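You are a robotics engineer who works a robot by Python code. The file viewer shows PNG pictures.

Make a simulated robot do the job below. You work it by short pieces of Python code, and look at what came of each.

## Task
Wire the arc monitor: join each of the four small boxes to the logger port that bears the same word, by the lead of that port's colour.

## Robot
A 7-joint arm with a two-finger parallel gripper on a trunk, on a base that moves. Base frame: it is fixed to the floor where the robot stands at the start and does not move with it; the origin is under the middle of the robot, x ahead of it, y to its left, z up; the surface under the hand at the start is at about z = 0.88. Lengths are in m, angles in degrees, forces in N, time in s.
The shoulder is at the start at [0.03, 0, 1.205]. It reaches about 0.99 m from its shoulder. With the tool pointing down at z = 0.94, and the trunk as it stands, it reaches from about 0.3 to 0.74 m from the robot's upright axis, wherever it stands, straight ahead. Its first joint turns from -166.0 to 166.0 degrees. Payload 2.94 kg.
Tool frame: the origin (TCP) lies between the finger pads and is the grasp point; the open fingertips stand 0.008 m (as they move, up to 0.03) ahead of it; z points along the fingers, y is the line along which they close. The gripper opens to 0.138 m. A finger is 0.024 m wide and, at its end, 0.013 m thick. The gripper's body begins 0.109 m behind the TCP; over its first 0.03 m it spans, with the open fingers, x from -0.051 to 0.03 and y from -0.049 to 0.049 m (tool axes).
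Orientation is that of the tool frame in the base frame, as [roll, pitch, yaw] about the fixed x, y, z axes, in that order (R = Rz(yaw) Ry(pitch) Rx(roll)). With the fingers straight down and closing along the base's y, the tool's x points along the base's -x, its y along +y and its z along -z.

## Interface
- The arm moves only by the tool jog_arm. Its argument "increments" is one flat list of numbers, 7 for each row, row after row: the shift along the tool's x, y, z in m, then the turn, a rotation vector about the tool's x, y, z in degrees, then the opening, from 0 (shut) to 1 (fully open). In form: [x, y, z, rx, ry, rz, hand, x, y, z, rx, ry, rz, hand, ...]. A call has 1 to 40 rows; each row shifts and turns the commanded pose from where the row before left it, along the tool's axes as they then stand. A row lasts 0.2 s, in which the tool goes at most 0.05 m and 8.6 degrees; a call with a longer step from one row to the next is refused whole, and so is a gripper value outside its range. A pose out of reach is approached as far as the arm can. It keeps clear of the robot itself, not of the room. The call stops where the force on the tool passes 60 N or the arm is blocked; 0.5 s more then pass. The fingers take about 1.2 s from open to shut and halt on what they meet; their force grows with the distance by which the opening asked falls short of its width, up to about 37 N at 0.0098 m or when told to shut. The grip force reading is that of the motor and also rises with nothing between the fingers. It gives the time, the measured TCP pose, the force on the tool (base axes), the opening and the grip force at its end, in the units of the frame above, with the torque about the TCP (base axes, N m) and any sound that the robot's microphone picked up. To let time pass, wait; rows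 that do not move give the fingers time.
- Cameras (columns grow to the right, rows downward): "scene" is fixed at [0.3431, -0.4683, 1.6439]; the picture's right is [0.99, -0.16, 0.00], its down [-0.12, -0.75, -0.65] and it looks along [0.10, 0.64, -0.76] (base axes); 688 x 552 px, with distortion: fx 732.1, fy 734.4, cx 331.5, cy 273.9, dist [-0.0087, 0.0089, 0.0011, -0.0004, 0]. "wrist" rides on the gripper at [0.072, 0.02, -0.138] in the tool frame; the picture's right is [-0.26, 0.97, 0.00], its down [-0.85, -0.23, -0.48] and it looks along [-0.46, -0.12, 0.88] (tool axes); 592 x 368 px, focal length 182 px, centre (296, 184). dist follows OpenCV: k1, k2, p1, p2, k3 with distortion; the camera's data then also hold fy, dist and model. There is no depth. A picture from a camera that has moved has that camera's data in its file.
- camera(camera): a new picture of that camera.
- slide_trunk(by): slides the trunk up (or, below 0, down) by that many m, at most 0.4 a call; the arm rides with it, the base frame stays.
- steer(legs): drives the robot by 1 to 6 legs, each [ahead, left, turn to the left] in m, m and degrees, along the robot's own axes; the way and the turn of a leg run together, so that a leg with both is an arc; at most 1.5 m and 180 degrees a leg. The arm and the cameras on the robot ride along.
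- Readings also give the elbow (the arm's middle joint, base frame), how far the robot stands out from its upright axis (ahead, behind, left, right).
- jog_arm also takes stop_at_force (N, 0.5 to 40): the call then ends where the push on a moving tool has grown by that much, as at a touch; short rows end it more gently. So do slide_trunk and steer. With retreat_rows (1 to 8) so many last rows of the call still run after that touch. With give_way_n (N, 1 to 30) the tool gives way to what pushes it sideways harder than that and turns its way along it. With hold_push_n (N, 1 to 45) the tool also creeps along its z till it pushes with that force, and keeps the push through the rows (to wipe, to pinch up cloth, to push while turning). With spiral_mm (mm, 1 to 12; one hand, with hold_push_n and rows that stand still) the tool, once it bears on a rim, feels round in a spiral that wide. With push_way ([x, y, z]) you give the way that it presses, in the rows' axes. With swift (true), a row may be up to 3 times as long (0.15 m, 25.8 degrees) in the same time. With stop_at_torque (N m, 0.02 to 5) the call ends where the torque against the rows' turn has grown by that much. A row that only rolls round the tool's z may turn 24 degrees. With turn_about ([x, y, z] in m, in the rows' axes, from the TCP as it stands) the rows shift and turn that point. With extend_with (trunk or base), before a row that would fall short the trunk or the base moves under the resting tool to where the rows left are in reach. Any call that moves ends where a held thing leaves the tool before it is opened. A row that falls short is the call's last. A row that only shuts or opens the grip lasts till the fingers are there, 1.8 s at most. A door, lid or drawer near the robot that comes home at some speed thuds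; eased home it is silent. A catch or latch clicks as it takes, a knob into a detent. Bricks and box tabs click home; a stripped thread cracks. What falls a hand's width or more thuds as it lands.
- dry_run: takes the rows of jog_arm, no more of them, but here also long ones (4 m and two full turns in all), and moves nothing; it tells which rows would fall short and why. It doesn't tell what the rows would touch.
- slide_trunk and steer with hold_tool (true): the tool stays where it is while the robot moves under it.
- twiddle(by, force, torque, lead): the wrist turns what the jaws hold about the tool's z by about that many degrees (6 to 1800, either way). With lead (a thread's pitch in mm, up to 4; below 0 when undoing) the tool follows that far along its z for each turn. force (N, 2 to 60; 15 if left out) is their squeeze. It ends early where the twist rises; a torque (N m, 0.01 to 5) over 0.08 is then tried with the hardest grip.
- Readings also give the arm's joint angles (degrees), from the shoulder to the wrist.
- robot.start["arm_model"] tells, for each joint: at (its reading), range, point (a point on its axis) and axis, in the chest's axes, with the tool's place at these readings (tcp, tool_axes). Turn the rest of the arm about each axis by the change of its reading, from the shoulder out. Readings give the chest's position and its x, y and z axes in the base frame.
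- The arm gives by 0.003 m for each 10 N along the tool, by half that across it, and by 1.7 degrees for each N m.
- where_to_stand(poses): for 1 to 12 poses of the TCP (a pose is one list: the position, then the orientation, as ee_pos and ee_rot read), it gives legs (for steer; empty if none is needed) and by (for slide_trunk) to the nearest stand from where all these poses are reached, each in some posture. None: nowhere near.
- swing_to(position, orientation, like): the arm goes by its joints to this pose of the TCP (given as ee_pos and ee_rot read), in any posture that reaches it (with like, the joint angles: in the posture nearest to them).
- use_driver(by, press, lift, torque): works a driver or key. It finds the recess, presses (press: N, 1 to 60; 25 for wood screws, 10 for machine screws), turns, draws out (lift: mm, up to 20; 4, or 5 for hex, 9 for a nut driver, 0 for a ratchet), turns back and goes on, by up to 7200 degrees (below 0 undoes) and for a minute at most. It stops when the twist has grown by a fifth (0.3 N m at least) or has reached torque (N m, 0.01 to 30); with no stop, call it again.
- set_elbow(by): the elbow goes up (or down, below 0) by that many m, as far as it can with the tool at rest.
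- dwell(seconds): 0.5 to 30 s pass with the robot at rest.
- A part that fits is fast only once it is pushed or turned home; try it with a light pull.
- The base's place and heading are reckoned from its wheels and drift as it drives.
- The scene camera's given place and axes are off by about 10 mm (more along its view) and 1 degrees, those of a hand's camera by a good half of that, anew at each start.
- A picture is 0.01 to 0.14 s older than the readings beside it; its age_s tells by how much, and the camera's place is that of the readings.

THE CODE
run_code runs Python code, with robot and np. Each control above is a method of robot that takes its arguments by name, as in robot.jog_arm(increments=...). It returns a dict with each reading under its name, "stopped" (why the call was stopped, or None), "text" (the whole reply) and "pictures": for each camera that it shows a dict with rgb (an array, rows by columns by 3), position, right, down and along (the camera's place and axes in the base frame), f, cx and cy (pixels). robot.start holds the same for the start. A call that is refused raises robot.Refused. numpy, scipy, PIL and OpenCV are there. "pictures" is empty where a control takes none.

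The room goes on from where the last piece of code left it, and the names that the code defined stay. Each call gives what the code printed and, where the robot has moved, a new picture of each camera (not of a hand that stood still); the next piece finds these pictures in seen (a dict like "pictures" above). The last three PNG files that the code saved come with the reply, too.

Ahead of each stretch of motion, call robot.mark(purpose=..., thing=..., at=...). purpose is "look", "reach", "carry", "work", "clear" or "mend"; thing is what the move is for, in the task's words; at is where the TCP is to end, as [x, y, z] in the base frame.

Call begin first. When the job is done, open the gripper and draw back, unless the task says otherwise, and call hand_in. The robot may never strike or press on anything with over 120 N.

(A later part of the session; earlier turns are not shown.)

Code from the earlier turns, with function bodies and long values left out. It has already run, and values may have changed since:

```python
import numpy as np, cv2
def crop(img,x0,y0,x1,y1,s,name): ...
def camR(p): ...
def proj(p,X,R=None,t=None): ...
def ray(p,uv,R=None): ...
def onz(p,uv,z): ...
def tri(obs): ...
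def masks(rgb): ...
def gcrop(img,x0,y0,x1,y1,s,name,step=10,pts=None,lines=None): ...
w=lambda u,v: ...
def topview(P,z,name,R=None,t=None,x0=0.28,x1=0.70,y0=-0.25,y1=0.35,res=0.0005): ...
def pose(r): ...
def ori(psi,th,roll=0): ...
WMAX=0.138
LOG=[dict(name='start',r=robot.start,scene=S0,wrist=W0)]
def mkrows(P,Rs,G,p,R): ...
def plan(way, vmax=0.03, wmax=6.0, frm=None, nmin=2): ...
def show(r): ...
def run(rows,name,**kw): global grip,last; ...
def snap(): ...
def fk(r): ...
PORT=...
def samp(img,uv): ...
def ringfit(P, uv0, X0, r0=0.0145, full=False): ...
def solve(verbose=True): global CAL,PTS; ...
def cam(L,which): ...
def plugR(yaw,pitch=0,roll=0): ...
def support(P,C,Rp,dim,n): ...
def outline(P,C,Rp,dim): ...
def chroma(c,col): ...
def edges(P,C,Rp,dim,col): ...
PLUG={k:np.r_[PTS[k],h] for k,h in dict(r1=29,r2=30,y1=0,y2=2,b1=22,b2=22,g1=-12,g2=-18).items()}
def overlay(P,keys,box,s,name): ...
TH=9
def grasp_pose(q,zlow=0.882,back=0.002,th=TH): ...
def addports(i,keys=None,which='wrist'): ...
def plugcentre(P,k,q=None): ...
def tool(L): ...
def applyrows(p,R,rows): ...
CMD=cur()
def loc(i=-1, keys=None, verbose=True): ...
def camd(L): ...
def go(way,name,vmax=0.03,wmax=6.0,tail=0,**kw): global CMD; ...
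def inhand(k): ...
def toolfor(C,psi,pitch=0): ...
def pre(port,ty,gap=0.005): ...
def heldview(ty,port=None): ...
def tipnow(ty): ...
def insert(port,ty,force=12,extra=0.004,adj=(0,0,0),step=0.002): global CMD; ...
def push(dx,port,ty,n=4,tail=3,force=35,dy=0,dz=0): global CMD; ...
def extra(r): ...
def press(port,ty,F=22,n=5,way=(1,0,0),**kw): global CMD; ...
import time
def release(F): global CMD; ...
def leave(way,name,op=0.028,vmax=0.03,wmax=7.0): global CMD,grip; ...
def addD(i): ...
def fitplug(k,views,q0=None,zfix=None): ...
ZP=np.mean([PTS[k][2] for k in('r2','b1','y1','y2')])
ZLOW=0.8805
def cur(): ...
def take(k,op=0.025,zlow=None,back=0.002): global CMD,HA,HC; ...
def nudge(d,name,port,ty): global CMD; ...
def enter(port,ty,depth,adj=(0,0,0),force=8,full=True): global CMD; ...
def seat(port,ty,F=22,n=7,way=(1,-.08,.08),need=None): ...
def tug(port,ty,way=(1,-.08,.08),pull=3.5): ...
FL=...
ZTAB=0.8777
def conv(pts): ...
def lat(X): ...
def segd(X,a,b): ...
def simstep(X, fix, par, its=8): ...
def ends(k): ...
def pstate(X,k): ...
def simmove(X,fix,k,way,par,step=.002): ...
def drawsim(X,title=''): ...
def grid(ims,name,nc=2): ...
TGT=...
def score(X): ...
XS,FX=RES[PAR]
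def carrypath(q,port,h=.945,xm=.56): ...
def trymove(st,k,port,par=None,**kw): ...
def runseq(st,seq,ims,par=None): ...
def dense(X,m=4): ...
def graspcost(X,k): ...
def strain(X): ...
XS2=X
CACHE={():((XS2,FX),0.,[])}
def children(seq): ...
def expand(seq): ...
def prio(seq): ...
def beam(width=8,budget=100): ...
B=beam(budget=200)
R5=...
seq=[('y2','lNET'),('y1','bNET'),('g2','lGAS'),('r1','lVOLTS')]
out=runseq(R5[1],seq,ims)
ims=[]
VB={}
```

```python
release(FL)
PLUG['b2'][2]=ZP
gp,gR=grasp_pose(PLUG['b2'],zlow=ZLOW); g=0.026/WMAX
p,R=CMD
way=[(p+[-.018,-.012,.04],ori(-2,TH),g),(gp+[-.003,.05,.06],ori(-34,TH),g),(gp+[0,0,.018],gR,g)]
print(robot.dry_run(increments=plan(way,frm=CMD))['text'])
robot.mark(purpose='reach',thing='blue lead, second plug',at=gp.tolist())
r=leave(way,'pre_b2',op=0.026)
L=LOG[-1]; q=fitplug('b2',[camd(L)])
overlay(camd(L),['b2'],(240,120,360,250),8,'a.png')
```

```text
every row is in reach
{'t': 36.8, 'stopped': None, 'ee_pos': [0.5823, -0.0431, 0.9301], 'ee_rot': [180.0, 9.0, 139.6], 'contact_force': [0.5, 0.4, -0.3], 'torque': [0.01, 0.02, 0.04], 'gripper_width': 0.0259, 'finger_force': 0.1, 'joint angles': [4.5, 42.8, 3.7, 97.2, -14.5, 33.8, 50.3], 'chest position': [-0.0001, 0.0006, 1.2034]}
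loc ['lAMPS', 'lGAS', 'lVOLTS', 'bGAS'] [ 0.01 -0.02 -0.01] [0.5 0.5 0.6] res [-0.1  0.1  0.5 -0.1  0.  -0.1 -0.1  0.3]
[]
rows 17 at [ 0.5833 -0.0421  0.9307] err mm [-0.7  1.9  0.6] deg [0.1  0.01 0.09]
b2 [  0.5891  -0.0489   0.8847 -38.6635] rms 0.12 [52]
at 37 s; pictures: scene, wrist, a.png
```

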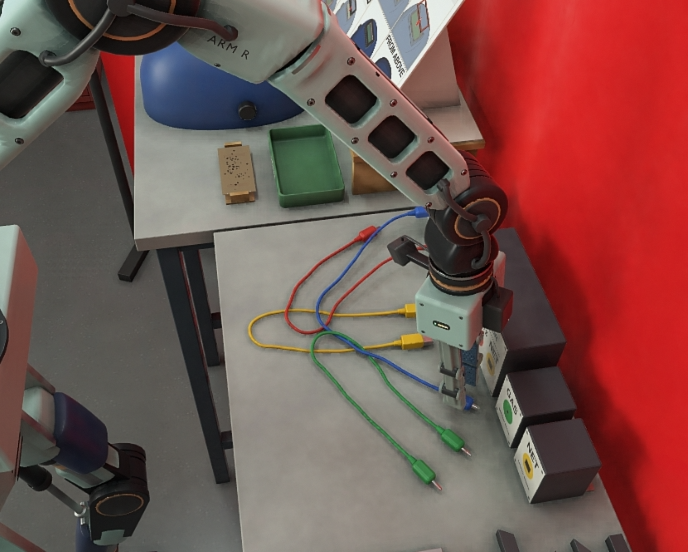

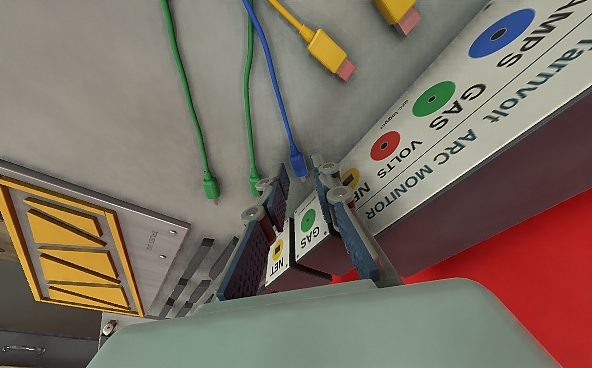

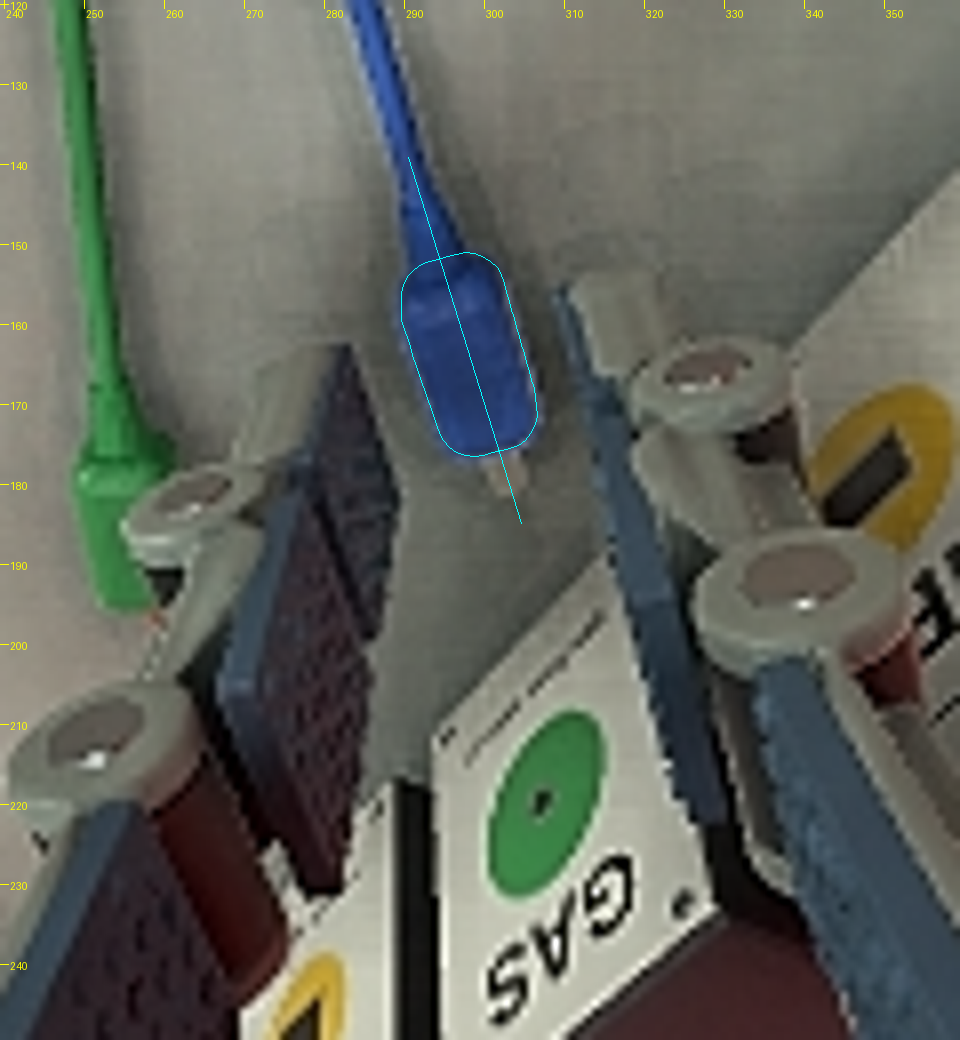

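```python
Lb=LOG[-1]; addD(-1); solve(); loc()
ZP=np.mean([PTS[k][2] for k in('r2','b1','y1','y2')])
q=fitplug('b2',[camd(LOG[-1]),cam(LOG[-2],'scene')]); PLUG['b2']=q; PLUG['b2'][2]=ZP
ZLOW=ZP-0.0042
take('b2',op=0.023)
gcrop(Lb['wrist']['rgb'],285,0,435,100,8,'c.png')
```

```text
cost 23.2 n 170
wr [0.87 0.17 0.34] [0.05 0.07 0.06]
sr [-0.27 -0.59 -0.65] [0.15 0.25 0.1 ]
wt [ 0.6  0.1 -1.2] [0.3 0.2 1. ]
st [ 4.4 -5.1 16.7] [3.6 1.8 3.1]
fg [11.6 12.3 14.2 12.2 15.3 35.2 75.3] [0.2 0.3 0.2 0.4 0.2 0.7 0.6]
df 0.5 1.6
tip {0: np.float64(7.7), 1: np.float64(30.1), 2: np.float64(29.6)} {0: np.float64(0.9), 1: np.float64(1.0), 2: np.float64(1.0)}
dv {0: ([0.02, -0.04, 0.01], [0.2, 0.1, 0.1]), 1: ([0.02, 0.02, 0.0], [-0.2, 0.4, -0.1]), 2: ([-0.01, 0.02, -0.0], [-0.2, -0.2, -0.4]), 3: ([-0.02, 0.01, 0.02], [0.1, -0.1, 0.0]), 5: ([-0.01, 0.0, -0.04], [-0.4, -0.4, 0.1]), 11: ([-0.01, -0.0, -0.02], [0.3, -0.1, -0.1]), 19: ([0.01, -0.01, -0.0], [0.2, 0.2, 0.3])}
b1 [542.8  -5.  885.1] [0.4 0.3 1. ]
b2 [564.1 -49.9 885.6] [0.4 0.4 1. ]
bAMPS [627.4 242.9 915.8] [0.5 0.4 1. ]
bGAS [627.9 -89.  915.5] [0.4 0.4 1. ]
bNET [ 628.  -157.1  915.4] [0.5 0.5 1. ]
bVOLTS [627.7 174.9 915.6] [0.5 0.3 1. ]
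g1 [ 566.6 -100.2  884.9] [0.4 0.4 1. ]
g2 [ 543.2 -152.3  884.6] [0.5 0.5 1.1]
lAMPS [627.8 108.8 915.5] [0.5 0.3 1. ]
lGAS [627.8  64.8 915.6] [0.4 0.2 1. ]
lNET [627.9 -23.1 915.5] [0.5 0.3 1. ]
lVOLTS [627.8  20.9 915.6] [0.4 0.2 1. ]
r1 [497.1 202.4 885.4] [0.6 0.9 1.6]
r2 [512.9 158.6 885.2] [0.6 0.4 1.3]
y1 [566.4  93.4 884.9] [0.5 0.3 1.1]
y2 [548.7  45.7 884.8] [0.4 0.3 1.1]
[(0, 'wrist', 'tipA1', [-0.6, 0.0]), (2, 'wrist', 'tipA1', [-0.8, 0.5]), (2, 'scene', 'h1-1', [0.2, -0.7])]
loc ['lAMPS', 'lGAS', 'lVOLTS', 'bGAS'] [ 0.   -0.01 -0.01] [0.2 0.2 0.4] res [-0.1  0.1  0.3 -0.   0.1 -0.2 -0.1  0.3]
b2 [  0.5884  -0.0487   0.8855 -40.7221] rms 0.12 [52, 52]
{'t': 38.8, 'stopped': None, 'ee_pos': [0.5823, -0.0453, 0.9131], 'ee_rot': [-180.0, 8.9, 139.0], 'contact_force': [0.3, 0.5, -0.5], 'torque': [0.0, 0.01, 0.03], 'gripper_width': 0.0154, 'finger_force': 36.9, 'joint angles': [4.1, 44.8, 3.0, 97.1, -14.7, 32.0, 50.8], 'chest position': [-0.0001, 0.0006, 1.2034]}
loc ['lGAS', 'lVOLTS', 'bGAS'] [-0.02  0.01  0.03] [ 0.   0.1 -0.6] res [-0.3 -0.1  0.1 -0.1  0.5 -0.2]
[]
at [ 0.5825 -0.0442  0.9124] err mm [-0.8  0.2  0.1]
in hand [-0.0031  0.0004  0.0282]
held [  0.5881  -0.0491   0.885  -40.9149   0.    ] tip [ 0.6051 -0.0638  0.885 ] None
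at 39 s; pictures: scene, wrist, a.png, b.png, c.png
```

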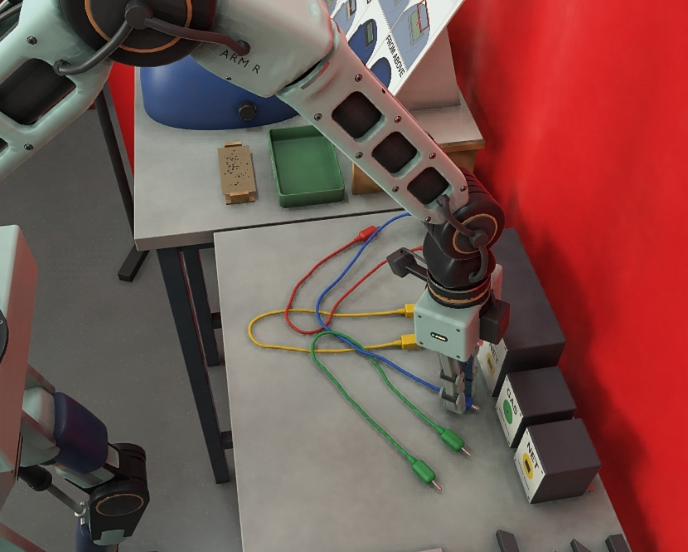

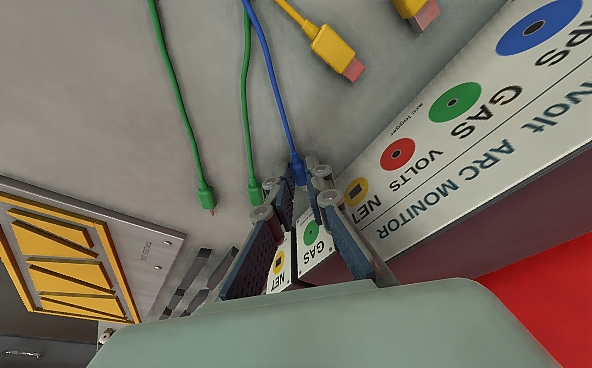

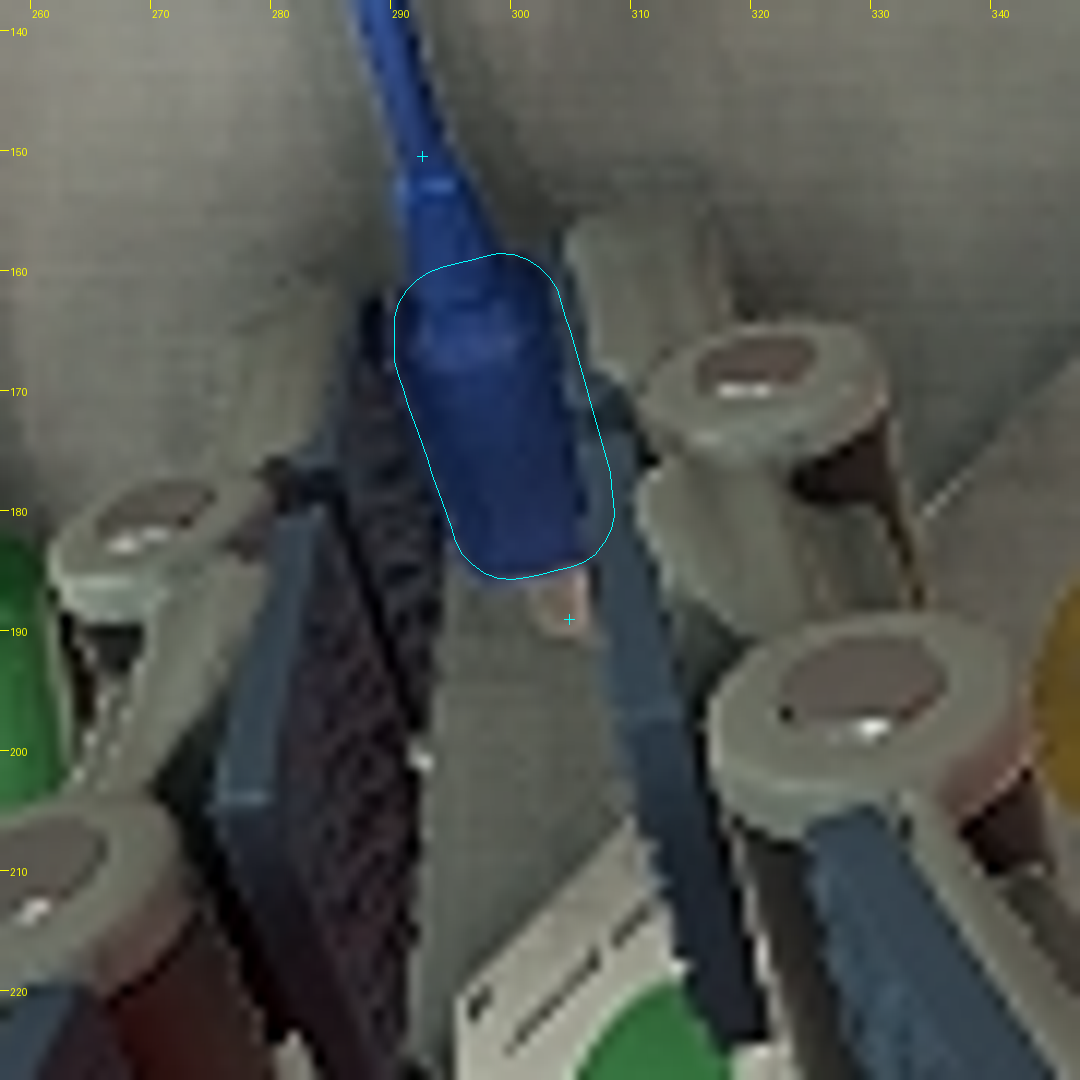

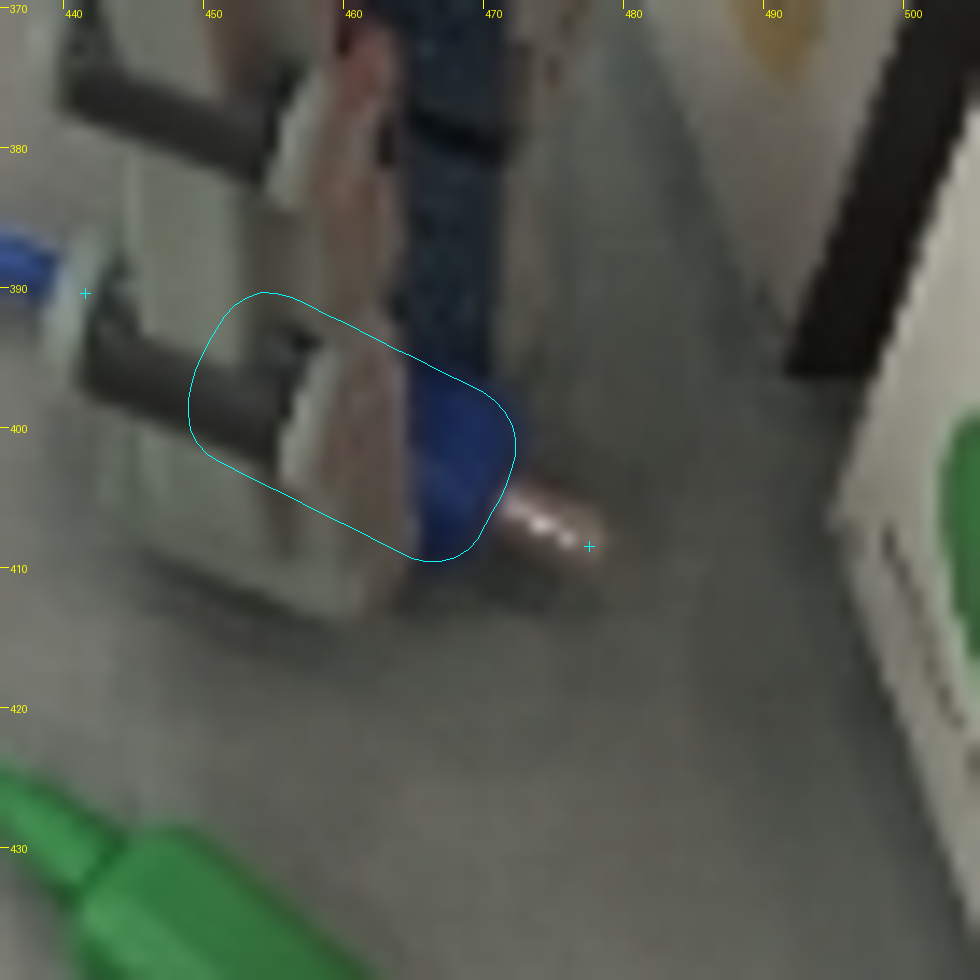

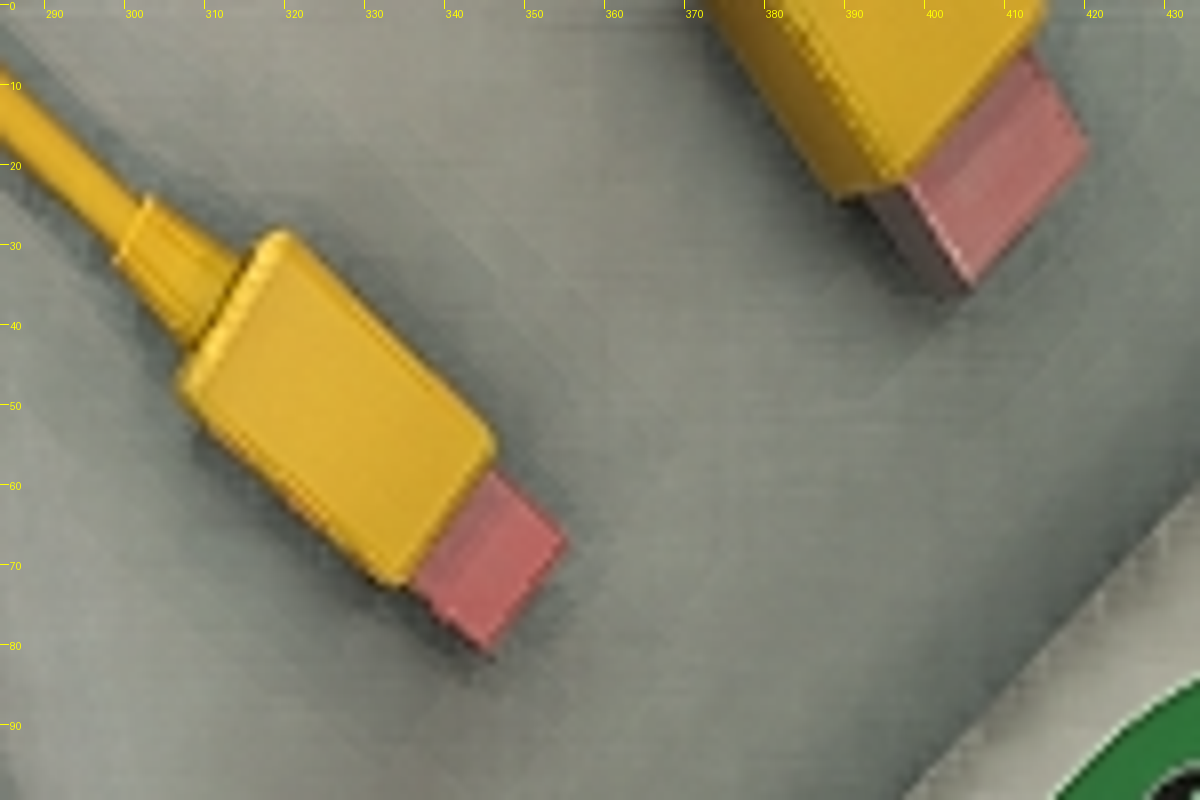

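```python
PP=np.array([PTS[k] for k in PORT]); FY=-np.degrees(np.arctan(np.polyfit(PP[:,1],PP[:,0],1)[0])); print(FY)
e=toolfor(pre('lAMPS','b'),FY)
way=[toolfor((.584,-.043,.915),-37)+(0,),toolfor((.566,.006,.968),-20)+(0,),toolfor((.553,.079,.963),-4)+(0,),toolfor((.584,.107,.920),0)+(0,),e+(0,)]
print(robot.dry_run(increments=plan(way,0.02,6,frm=CMD))['text'])
robot.mark(purpose='carry',thing='blue lead, second plug, to the logger AMPS port',at=e[0].tolist())
r=go(way,'pre_lAMPS',vmax=0.02); extra(r)
heldview('b','lAMPS'); topview(cam(LOG[-1],'scene'),0.883,'c.png')
```

```text
0.06862008701554255
every row is in reach
{'t': 42.5, 'stopped': None, 'ee_pos': [0.5933, 0.1078, 0.9427], 'ee_rot': [179.9, 8.9, -179.8], 'contact_force': [-0.5, 0.3, -1.3], 'torque': [-0.01, 0.0, 0.0], 'gripper_width': 0.0154, 'finger_force': 37.2, 'joint angles': [0.1, 44.0, 16.4, 94.4, -22.5, 36.0, 28.4], 'chest position': [-0.0, 0.0006, 1.2036]}
loc ['lVOLTS', 'lNET', 'bGAS'] [ 0.02  0.01 -0.05] [-0.7 -0.  -0.3] res [ 0.1 -0.3 -0.1 -0.1 -0.3 -0.3]
rows 17 at [0.5925 0.108  0.9422] err mm [-0.3 -0.8 -0.7] deg [ 0.02  0.04 -0.01]
[]
held [ 0.5999  0.1081  0.9148  0.0618 -0.0401] tip [0.6224 0.1081 0.9148] [0.6278 0.1088 0.9155]
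at 43 s; pictures: scene, wrist, a.png, b.png, c.png
```

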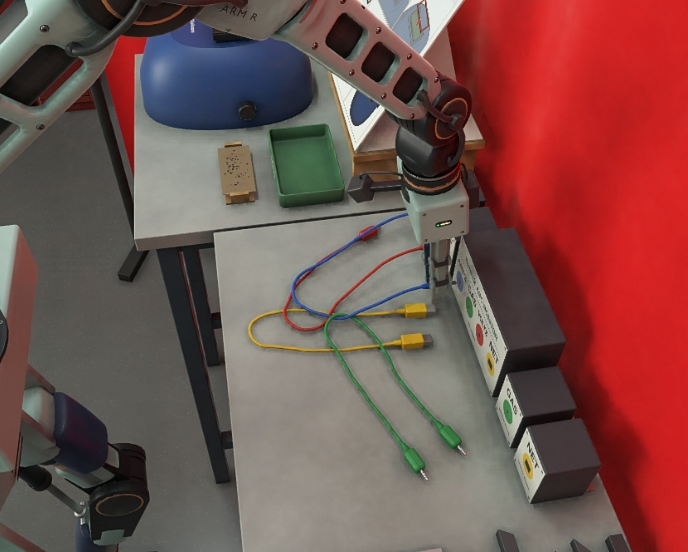

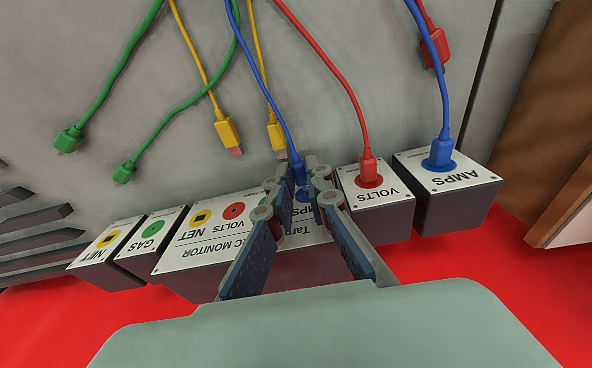

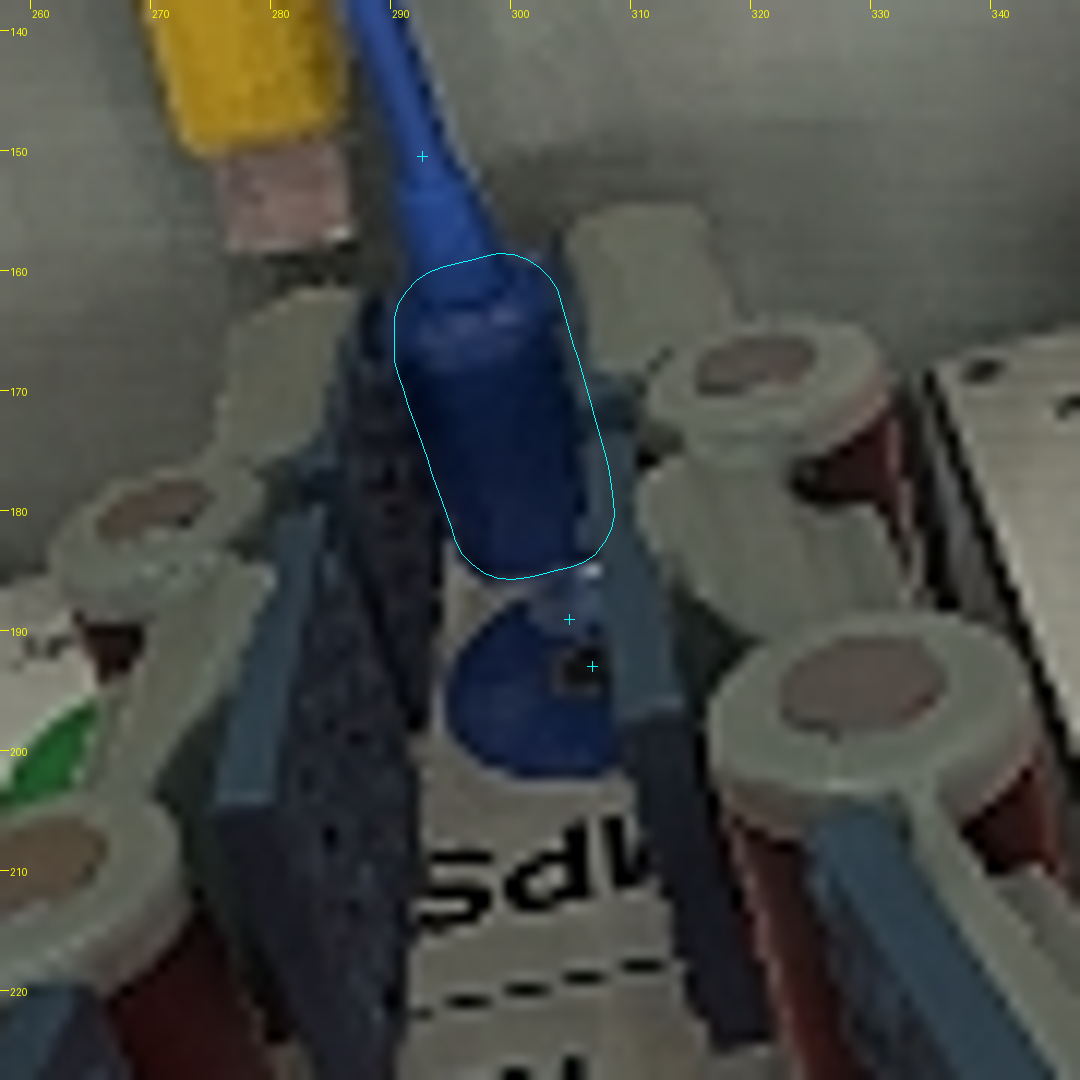

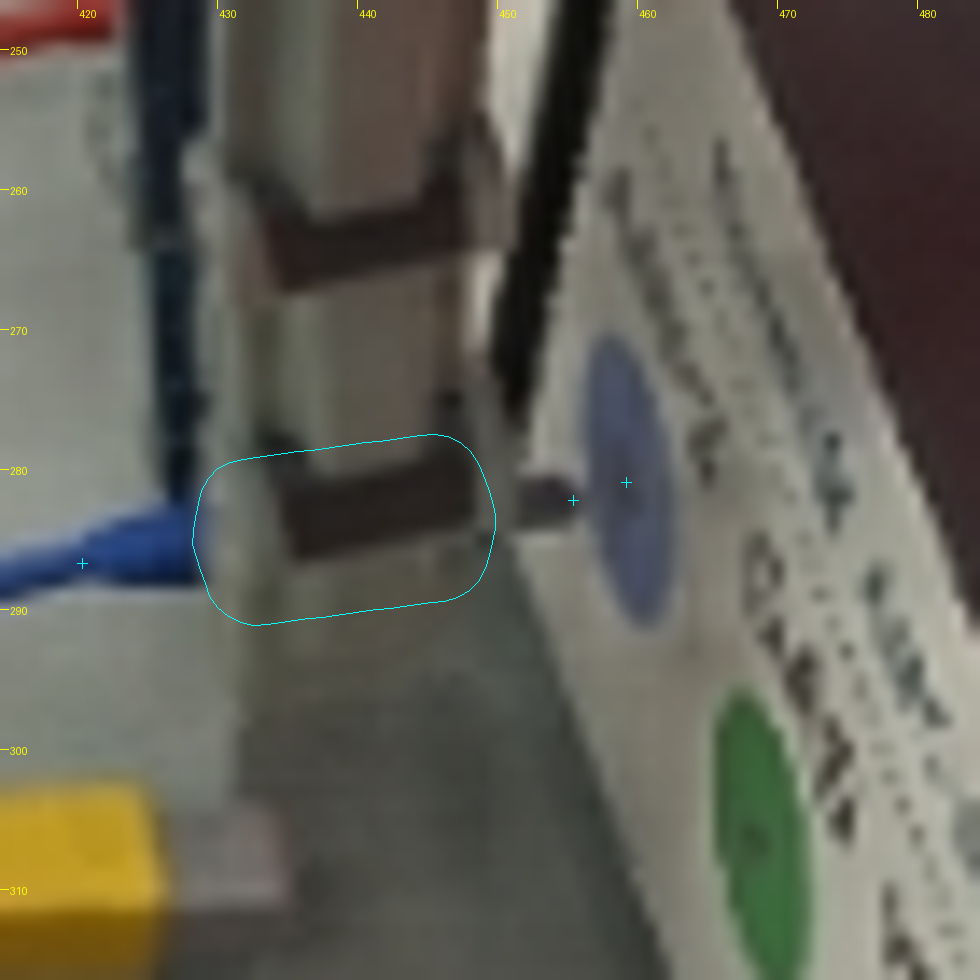

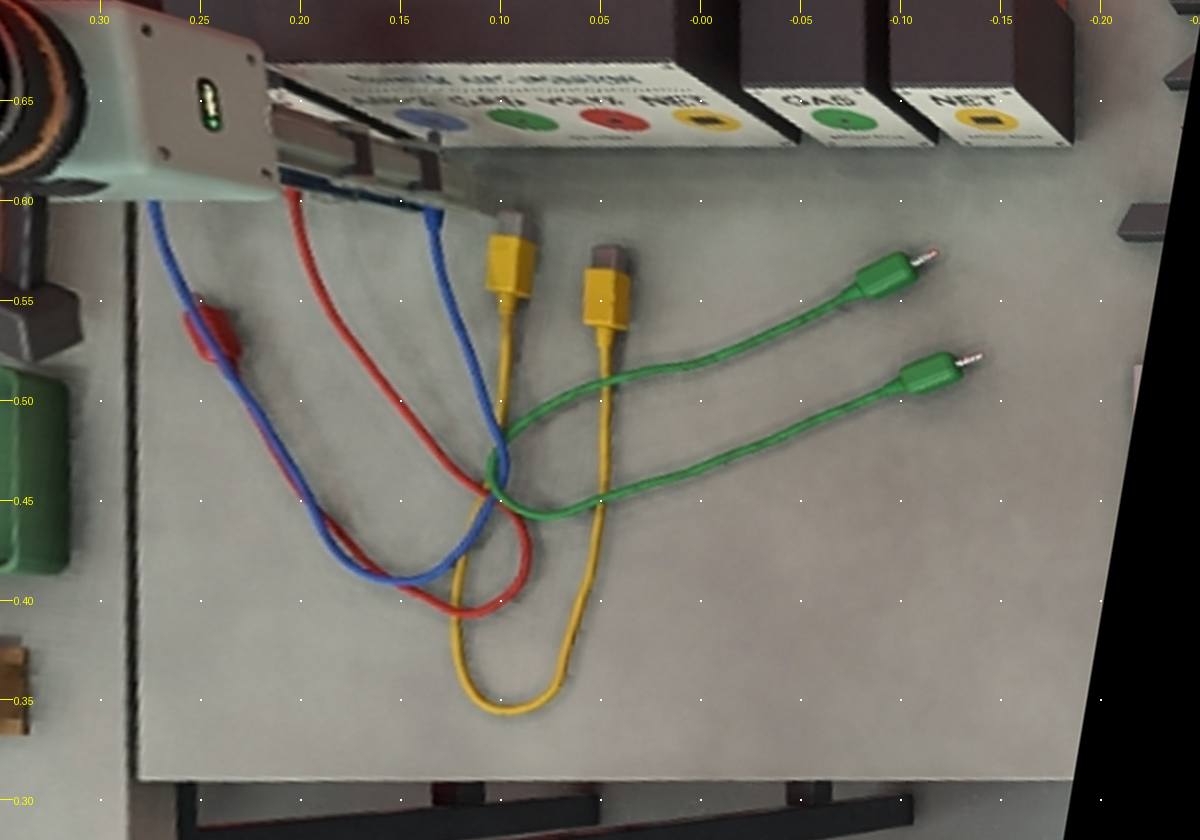

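```python
t=enter('lAMPS','b',0.007,adj=(0,0,-.0001),force=9)
if t[0]>0.002:
    if seat('lAMPS','b',n=6): FL=tug('lAMPS','b')
heldview('b','lAMPS'); topview(camd(LOG[-1]),0.883,'c.png')
```

```text
to port mm [5.4 0.8 0.6]
{'t': 44.7, 'stopped': "stopped in row 7: the force on the tool changed by as much as was asked; the commanded pose now lies on the row's line, as far along as the tool got", 'ee_pos': [0.6008, 0.1091, 0.9444], 'ee_rot': [-179.9, 8.5, -180.0], 'contact_force': [-3.7, -1.2, 2.6], 'torque': [-0.01, 0.02, 0.04], 'gripper_width': 0.0154, 'finger_force': 37.3, 'joint angles': [0.0, 45.1, 16.5, 91.9, -22.1, 37.8, 27.8], 'chest position': [-0.0006, 0.0006, 1.2036]}
loc ['lVOLTS', 'lNET', 'bGAS'] [ 0.03 -0.    0.03] [ 0.3  0.3 -0.2] res [-0.   0.1  0.   0.1  0.4 -0.1]
["stopped in row 7: the force on the tool changed by as much as was asked; the commanded pose now lies on the row's line, as far along as the tool got"]
tip rel port mm [3.1 0.3 0.6]
{'t': 46.2, 'stopped': None, 'ee_pos': [0.6063, 0.1095, 0.9437], 'ee_rot': [-179.6, 7.4, -179.8], 'contact_force': [-22.7, 0.8, 2.9], 'torque': [0.01, 0.36, 0.02], 'gripper_width': 0.0154, 'finger_force': 37.0, 'joint angles': [0.1, 46.8, 16.8, 88.7, -21.6, 40.6, 26.6], 'chest position': [-0.0021, 0.0007, 1.2042]}
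loc ['bVOLTS', 'lVOLTS', 'lNET', 'bGAS'] [ 0.01 -0.01 -0.  ] [ 0.4 -0.2  0.5] res [ 0.4  0.5 -0.5  0.5 -0.1  0.1  0.2 -0.3]
['mean force: [-13.97, 0.14, 2.74]', 'heard: snap']
tip rel port mm [8.1 0.1 0.1]
SEATED
{'t': 47.3, 'stopped': None, 'ee_pos': [0.6063, 0.1094, 0.9448], 'ee_rot': [-179.9, 8.8, -180.0], 'contact_force': [-1.1, -0.5, -1.3], 'torque': [0.02, -0.03, 0.0], 'gripper_width': 0.0154, 'finger_force': 36.5, 'joint angles': [-0.3, 45.5, 16.2, 91.1, -22.1, 38.0, 27.6], 'chest position': [0.0, 0.0003, 1.2046]}
loc ['lNET', 'bGAS'] [0.03 0.   0.  ] [-0.   0.2 -0.3] res [ 0.1 -0.   0.1 -0.2]
['mean force: [-6.71, -0.02, 0.61]']
tip rel port mm [7.8 0.4 0.8]
{'t': 48.3, 'stopped': None, 'ee_pos': [0.6062, 0.1095, 0.9447], 'ee_rot': [-179.8, 9.1, -179.9], 'contact_force': [4.1, -0.3, -0.9], 'torque': [-0.01, -0.06, -0.04], 'gripper_width': 0.0154, 'finger_force': 36.4, 'joint angles': [-0.4, 45.2, 16.0, 91.5, -22.2, 37.4, 27.9], 'chest position': [0.0004, 0.0002, 1.2046]}
loc ['lNET', 'bGAS'] [ 0.06  0.01 -0.01] [-0.2  0.3 -0.7] res [-0.1 -0.3  0.3 -0.4]
['contact_force: [4.1, -0.3, -0.9]', 'mean force: [3.56, -0.93, -0.98]', 'torque: [-0.01, -0.06, -0.04]', 'gripper_width: 0.0154', 'finger_force: 36.4']
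tip rel port mm [8.  0.4 0.9]
held [ 0.6133  0.1093  0.9163 -0.0715  0.156 ] tip [0.6358 0.1093 0.9164] [0.6278 0.1088 0.9155]
at 48 s; pictures: scene, wrist, a.png, b.png, c.png
```

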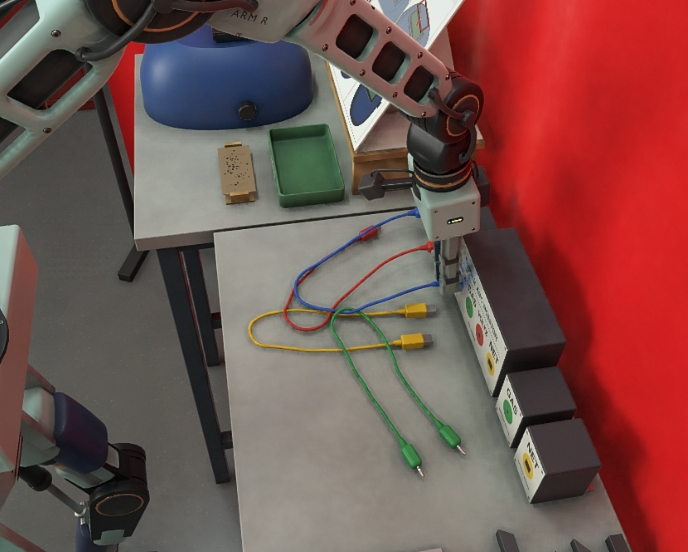

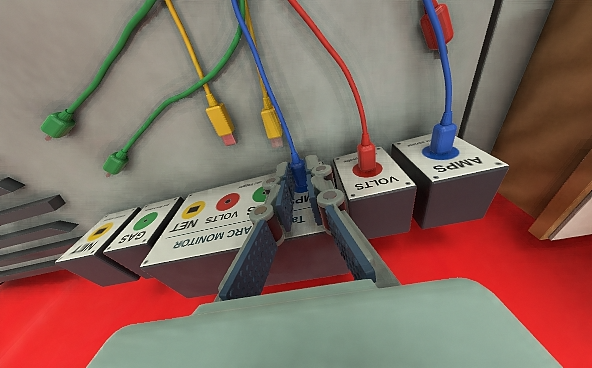

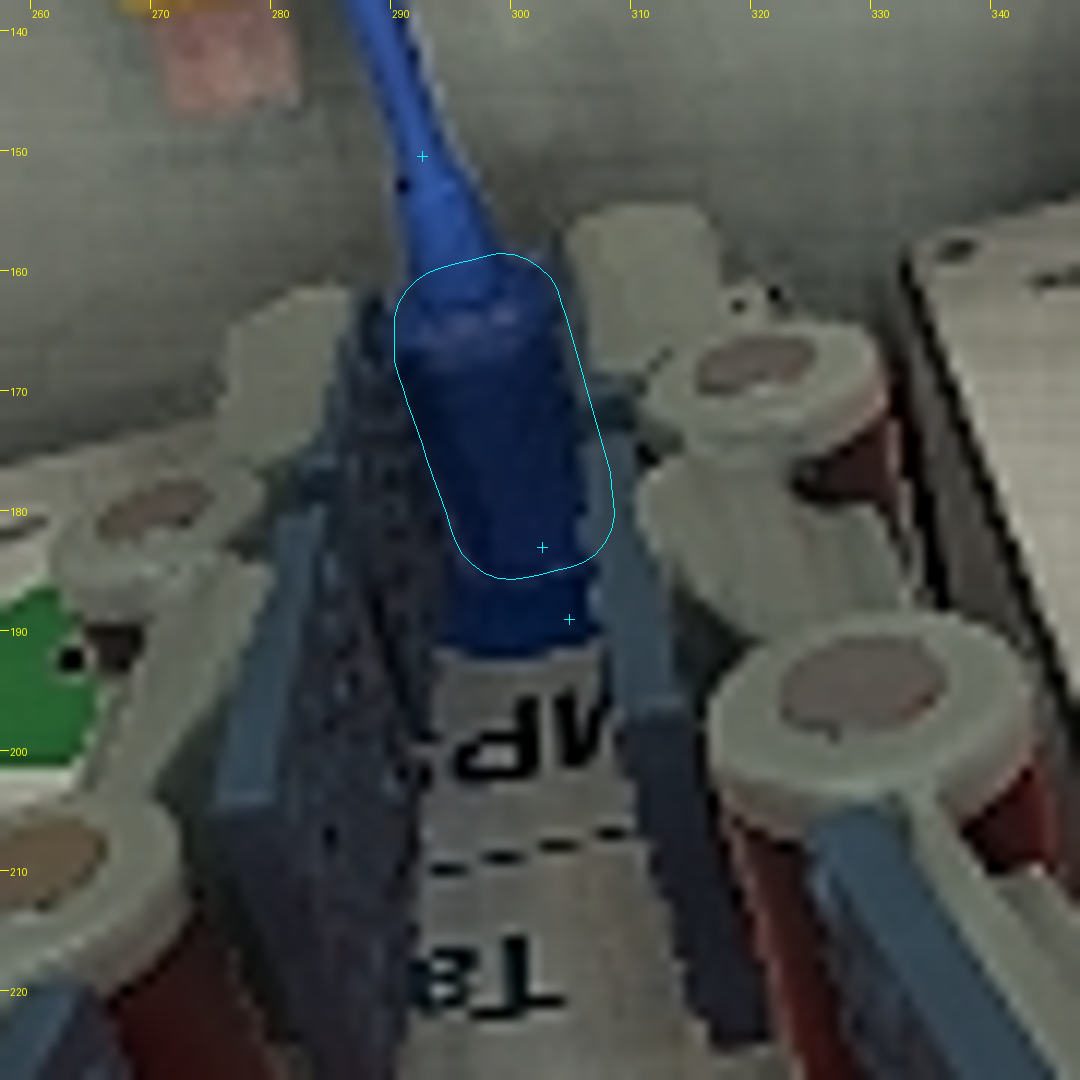

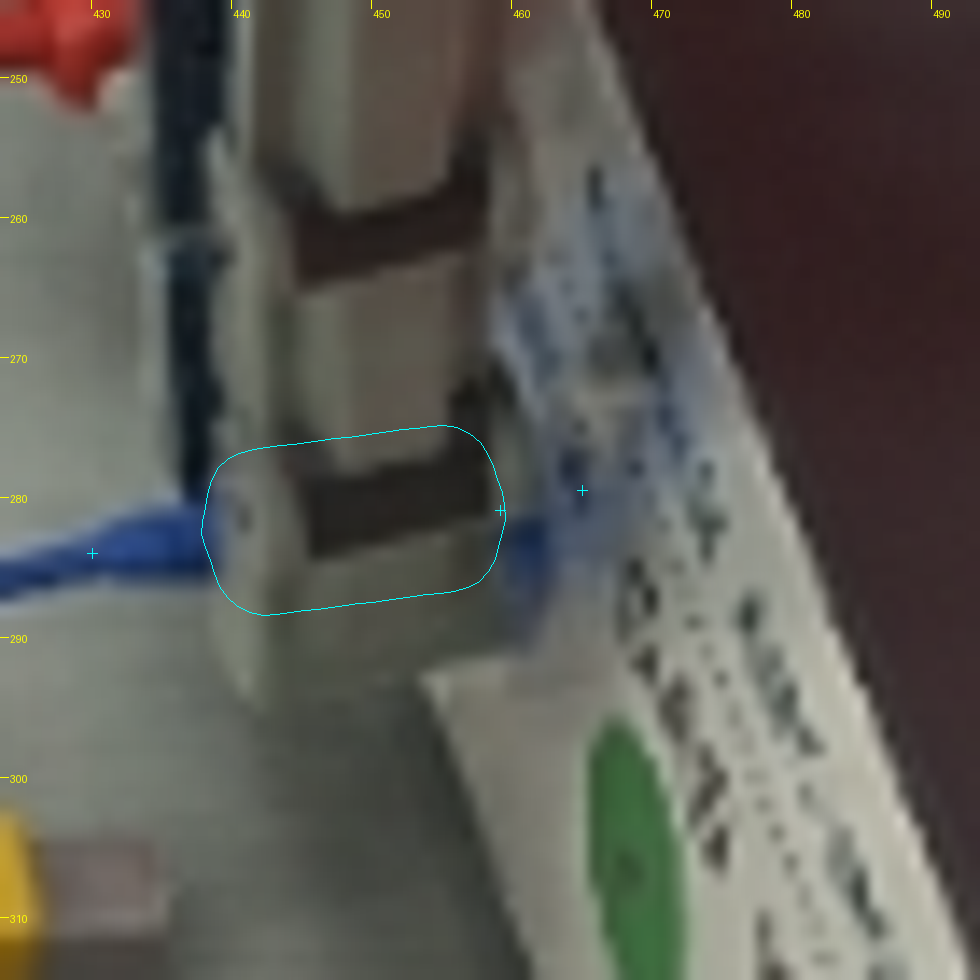

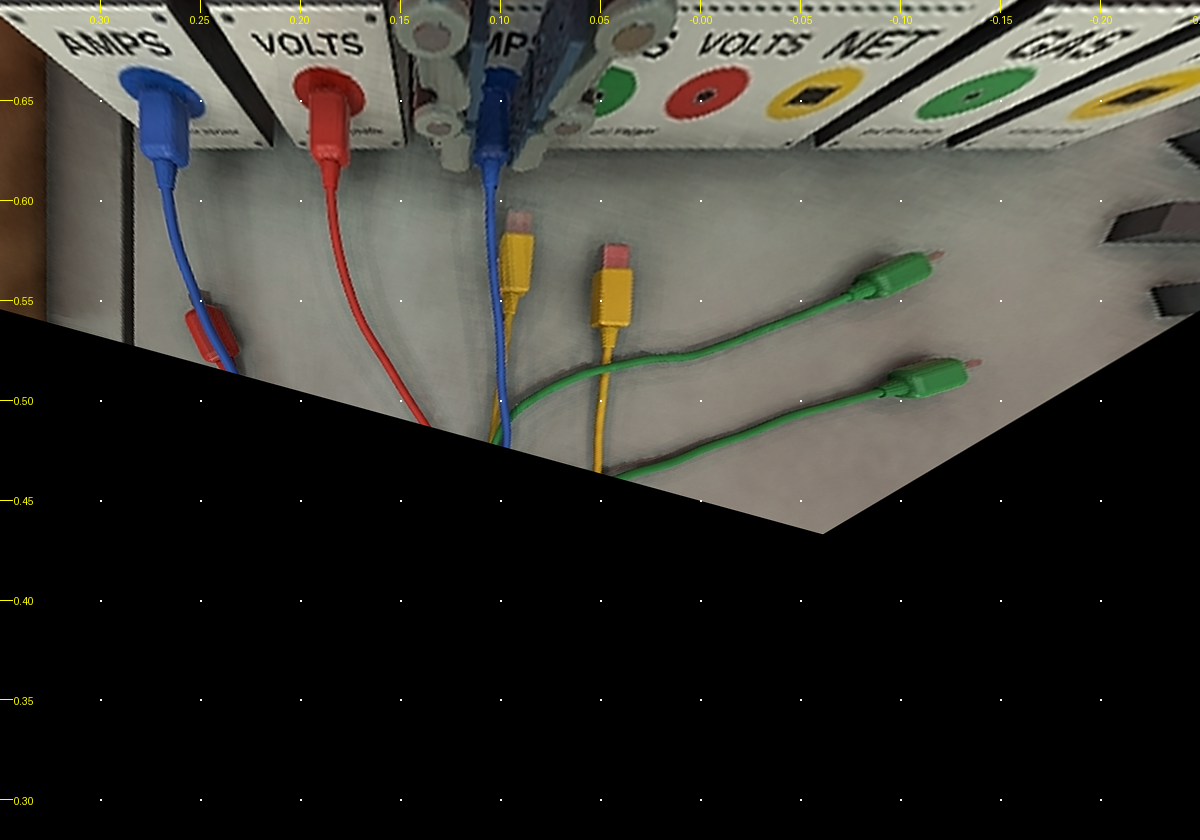

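```python
Sd=cam(LOG[-1],'scene'); Wd=camd(LOG[-1])
PLUG['g1']=fitplug('g1',[Wd,Sd],q0=[.563,-.093,ZP,-64])
PLUG['g2']=fitplug('g2',[Wd,Sd],q0=[.511,-.113,ZP,-74])
PLUG['y1']=fitplug('y1',[Wd,Sd]);PLUG['y2']=fitplug('y2',[Wd,Sd])
PAR=(.11,1,12,.65,.45)
X,fx=VB[(.105,1,10,.6,.5),str(dict(h=.97,xm=.56))]
for k in('g1','g2'):
    v=PLUG[k]; X,_=simmove(X,fx,k,[(v[0],v[1],ZTAB+.0069,v[3])],PAR,step=.001)
for i in range(10): X=simstep(X,fx,PAR)
ST3=(X,fx); drawsim(X).save('a.png'); topview(Sd,.883,'b.png')
TGT={k:0 for k in('y1','y2','g1','g2')}
CACHE={():(ST3,0.,[])}
def beam(width=8,budget=100,depth=4):
    t0=time.time(); B=[()]
    for d in range(depth):
        C=[c for s in B for c in children(s) if graspcost(CACHE[s][0][0],c[-1][0])[0]<7]
        for c in C:
            if time.time()-t0>budget: print('depth',d,'cache',len(CACHE)); return None
            expand(c)
        B=sorted(C,key=prio)[:width]
    return B
B=beam(width=10,budget=200)
S1=sorted([s for s in CACHE if len(s)==1],key=prio)
for s in S1: print(s,round(prio(s),1),round(strain(CACHE[s][0][0]),1),{k:graspcost(CACHE[s][0][0],k)[1] for k in list(TGT)+['r1'] if k!=s[0][0]})
grid([drawsim(CACHE[s][0][0],str(s)) for s in S1],'c.png')
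```

```text
g1 [  0.5611  -0.0933   0.8851 -64.7927] rms 0.18 [49, 53]
g2 [  0.5107  -0.1102   0.885  -73.761 ] rms 0.23 [42, 52]
y1 [ 0.5667  0.0934  0.885  -1.0805] rms 0.29 [54, 53]
y2 [ 0.5502  0.0456  0.8848 -7.7261] rms 0.33 [53, 52]
depth 1 cache 37
(('g1', 'bGAS'),) 2.4 0.8 {'y1': ['cab3.4'], 'y2': [], 'g2': [], 'r1': ['cab0.7']}
(('g1', 'lGAS'),) 3.0 0.3 {'y1': ['cab3.0', 'cab0.9'], 'y2': ['cab1.5'], 'g2': [], 'r1': ['cab1.5']}
(('g2', 'lGAS'),) 3.0 0.3 {'y1': ['cab3.0', 'cab0.4'], 'y2': ['cab2.1'], 'g1': [], 'r1': ['cab1.4']}
(('y1', 'lNET'),) 3.3 0.8 {'y2': [], 'g1': [], 'g2': [], 'r1': ['cab0.8']}
(('y1', 'bNET'),) 6.1 0.9 {'y2': ['face4'], 'g1': ['cab0.4'], 'g2': ['cab0.8'], 'r1': ['cab0.8']}
(('g2', 'bGAS'),) 9.7 0.9 {'y1': ['cab3.4'], 'y2': ['cab2.0', 'cab2.3'], 'g1': ['rigid4', 'cab3.3', 'cab2.6'], 'r1': ['cab0.8']}
(('y2', 'bNET'),) 12.0 0.6 {'y1': ['rigid12', 'cab4.7', 'cab4.8'], 'g1': ['cab1.5'], 'g2': [], 'r1': ['cab1.0']}
(('y2', 'lNET'),) 12.5 0.6 {'y1': ['cab4.6'], 'g1': ['rigid10'], 'g2': ['rigid10'], 'r1': ['cab1.1']}
at 48 s; pictures: a.png, b.png, c.png
```

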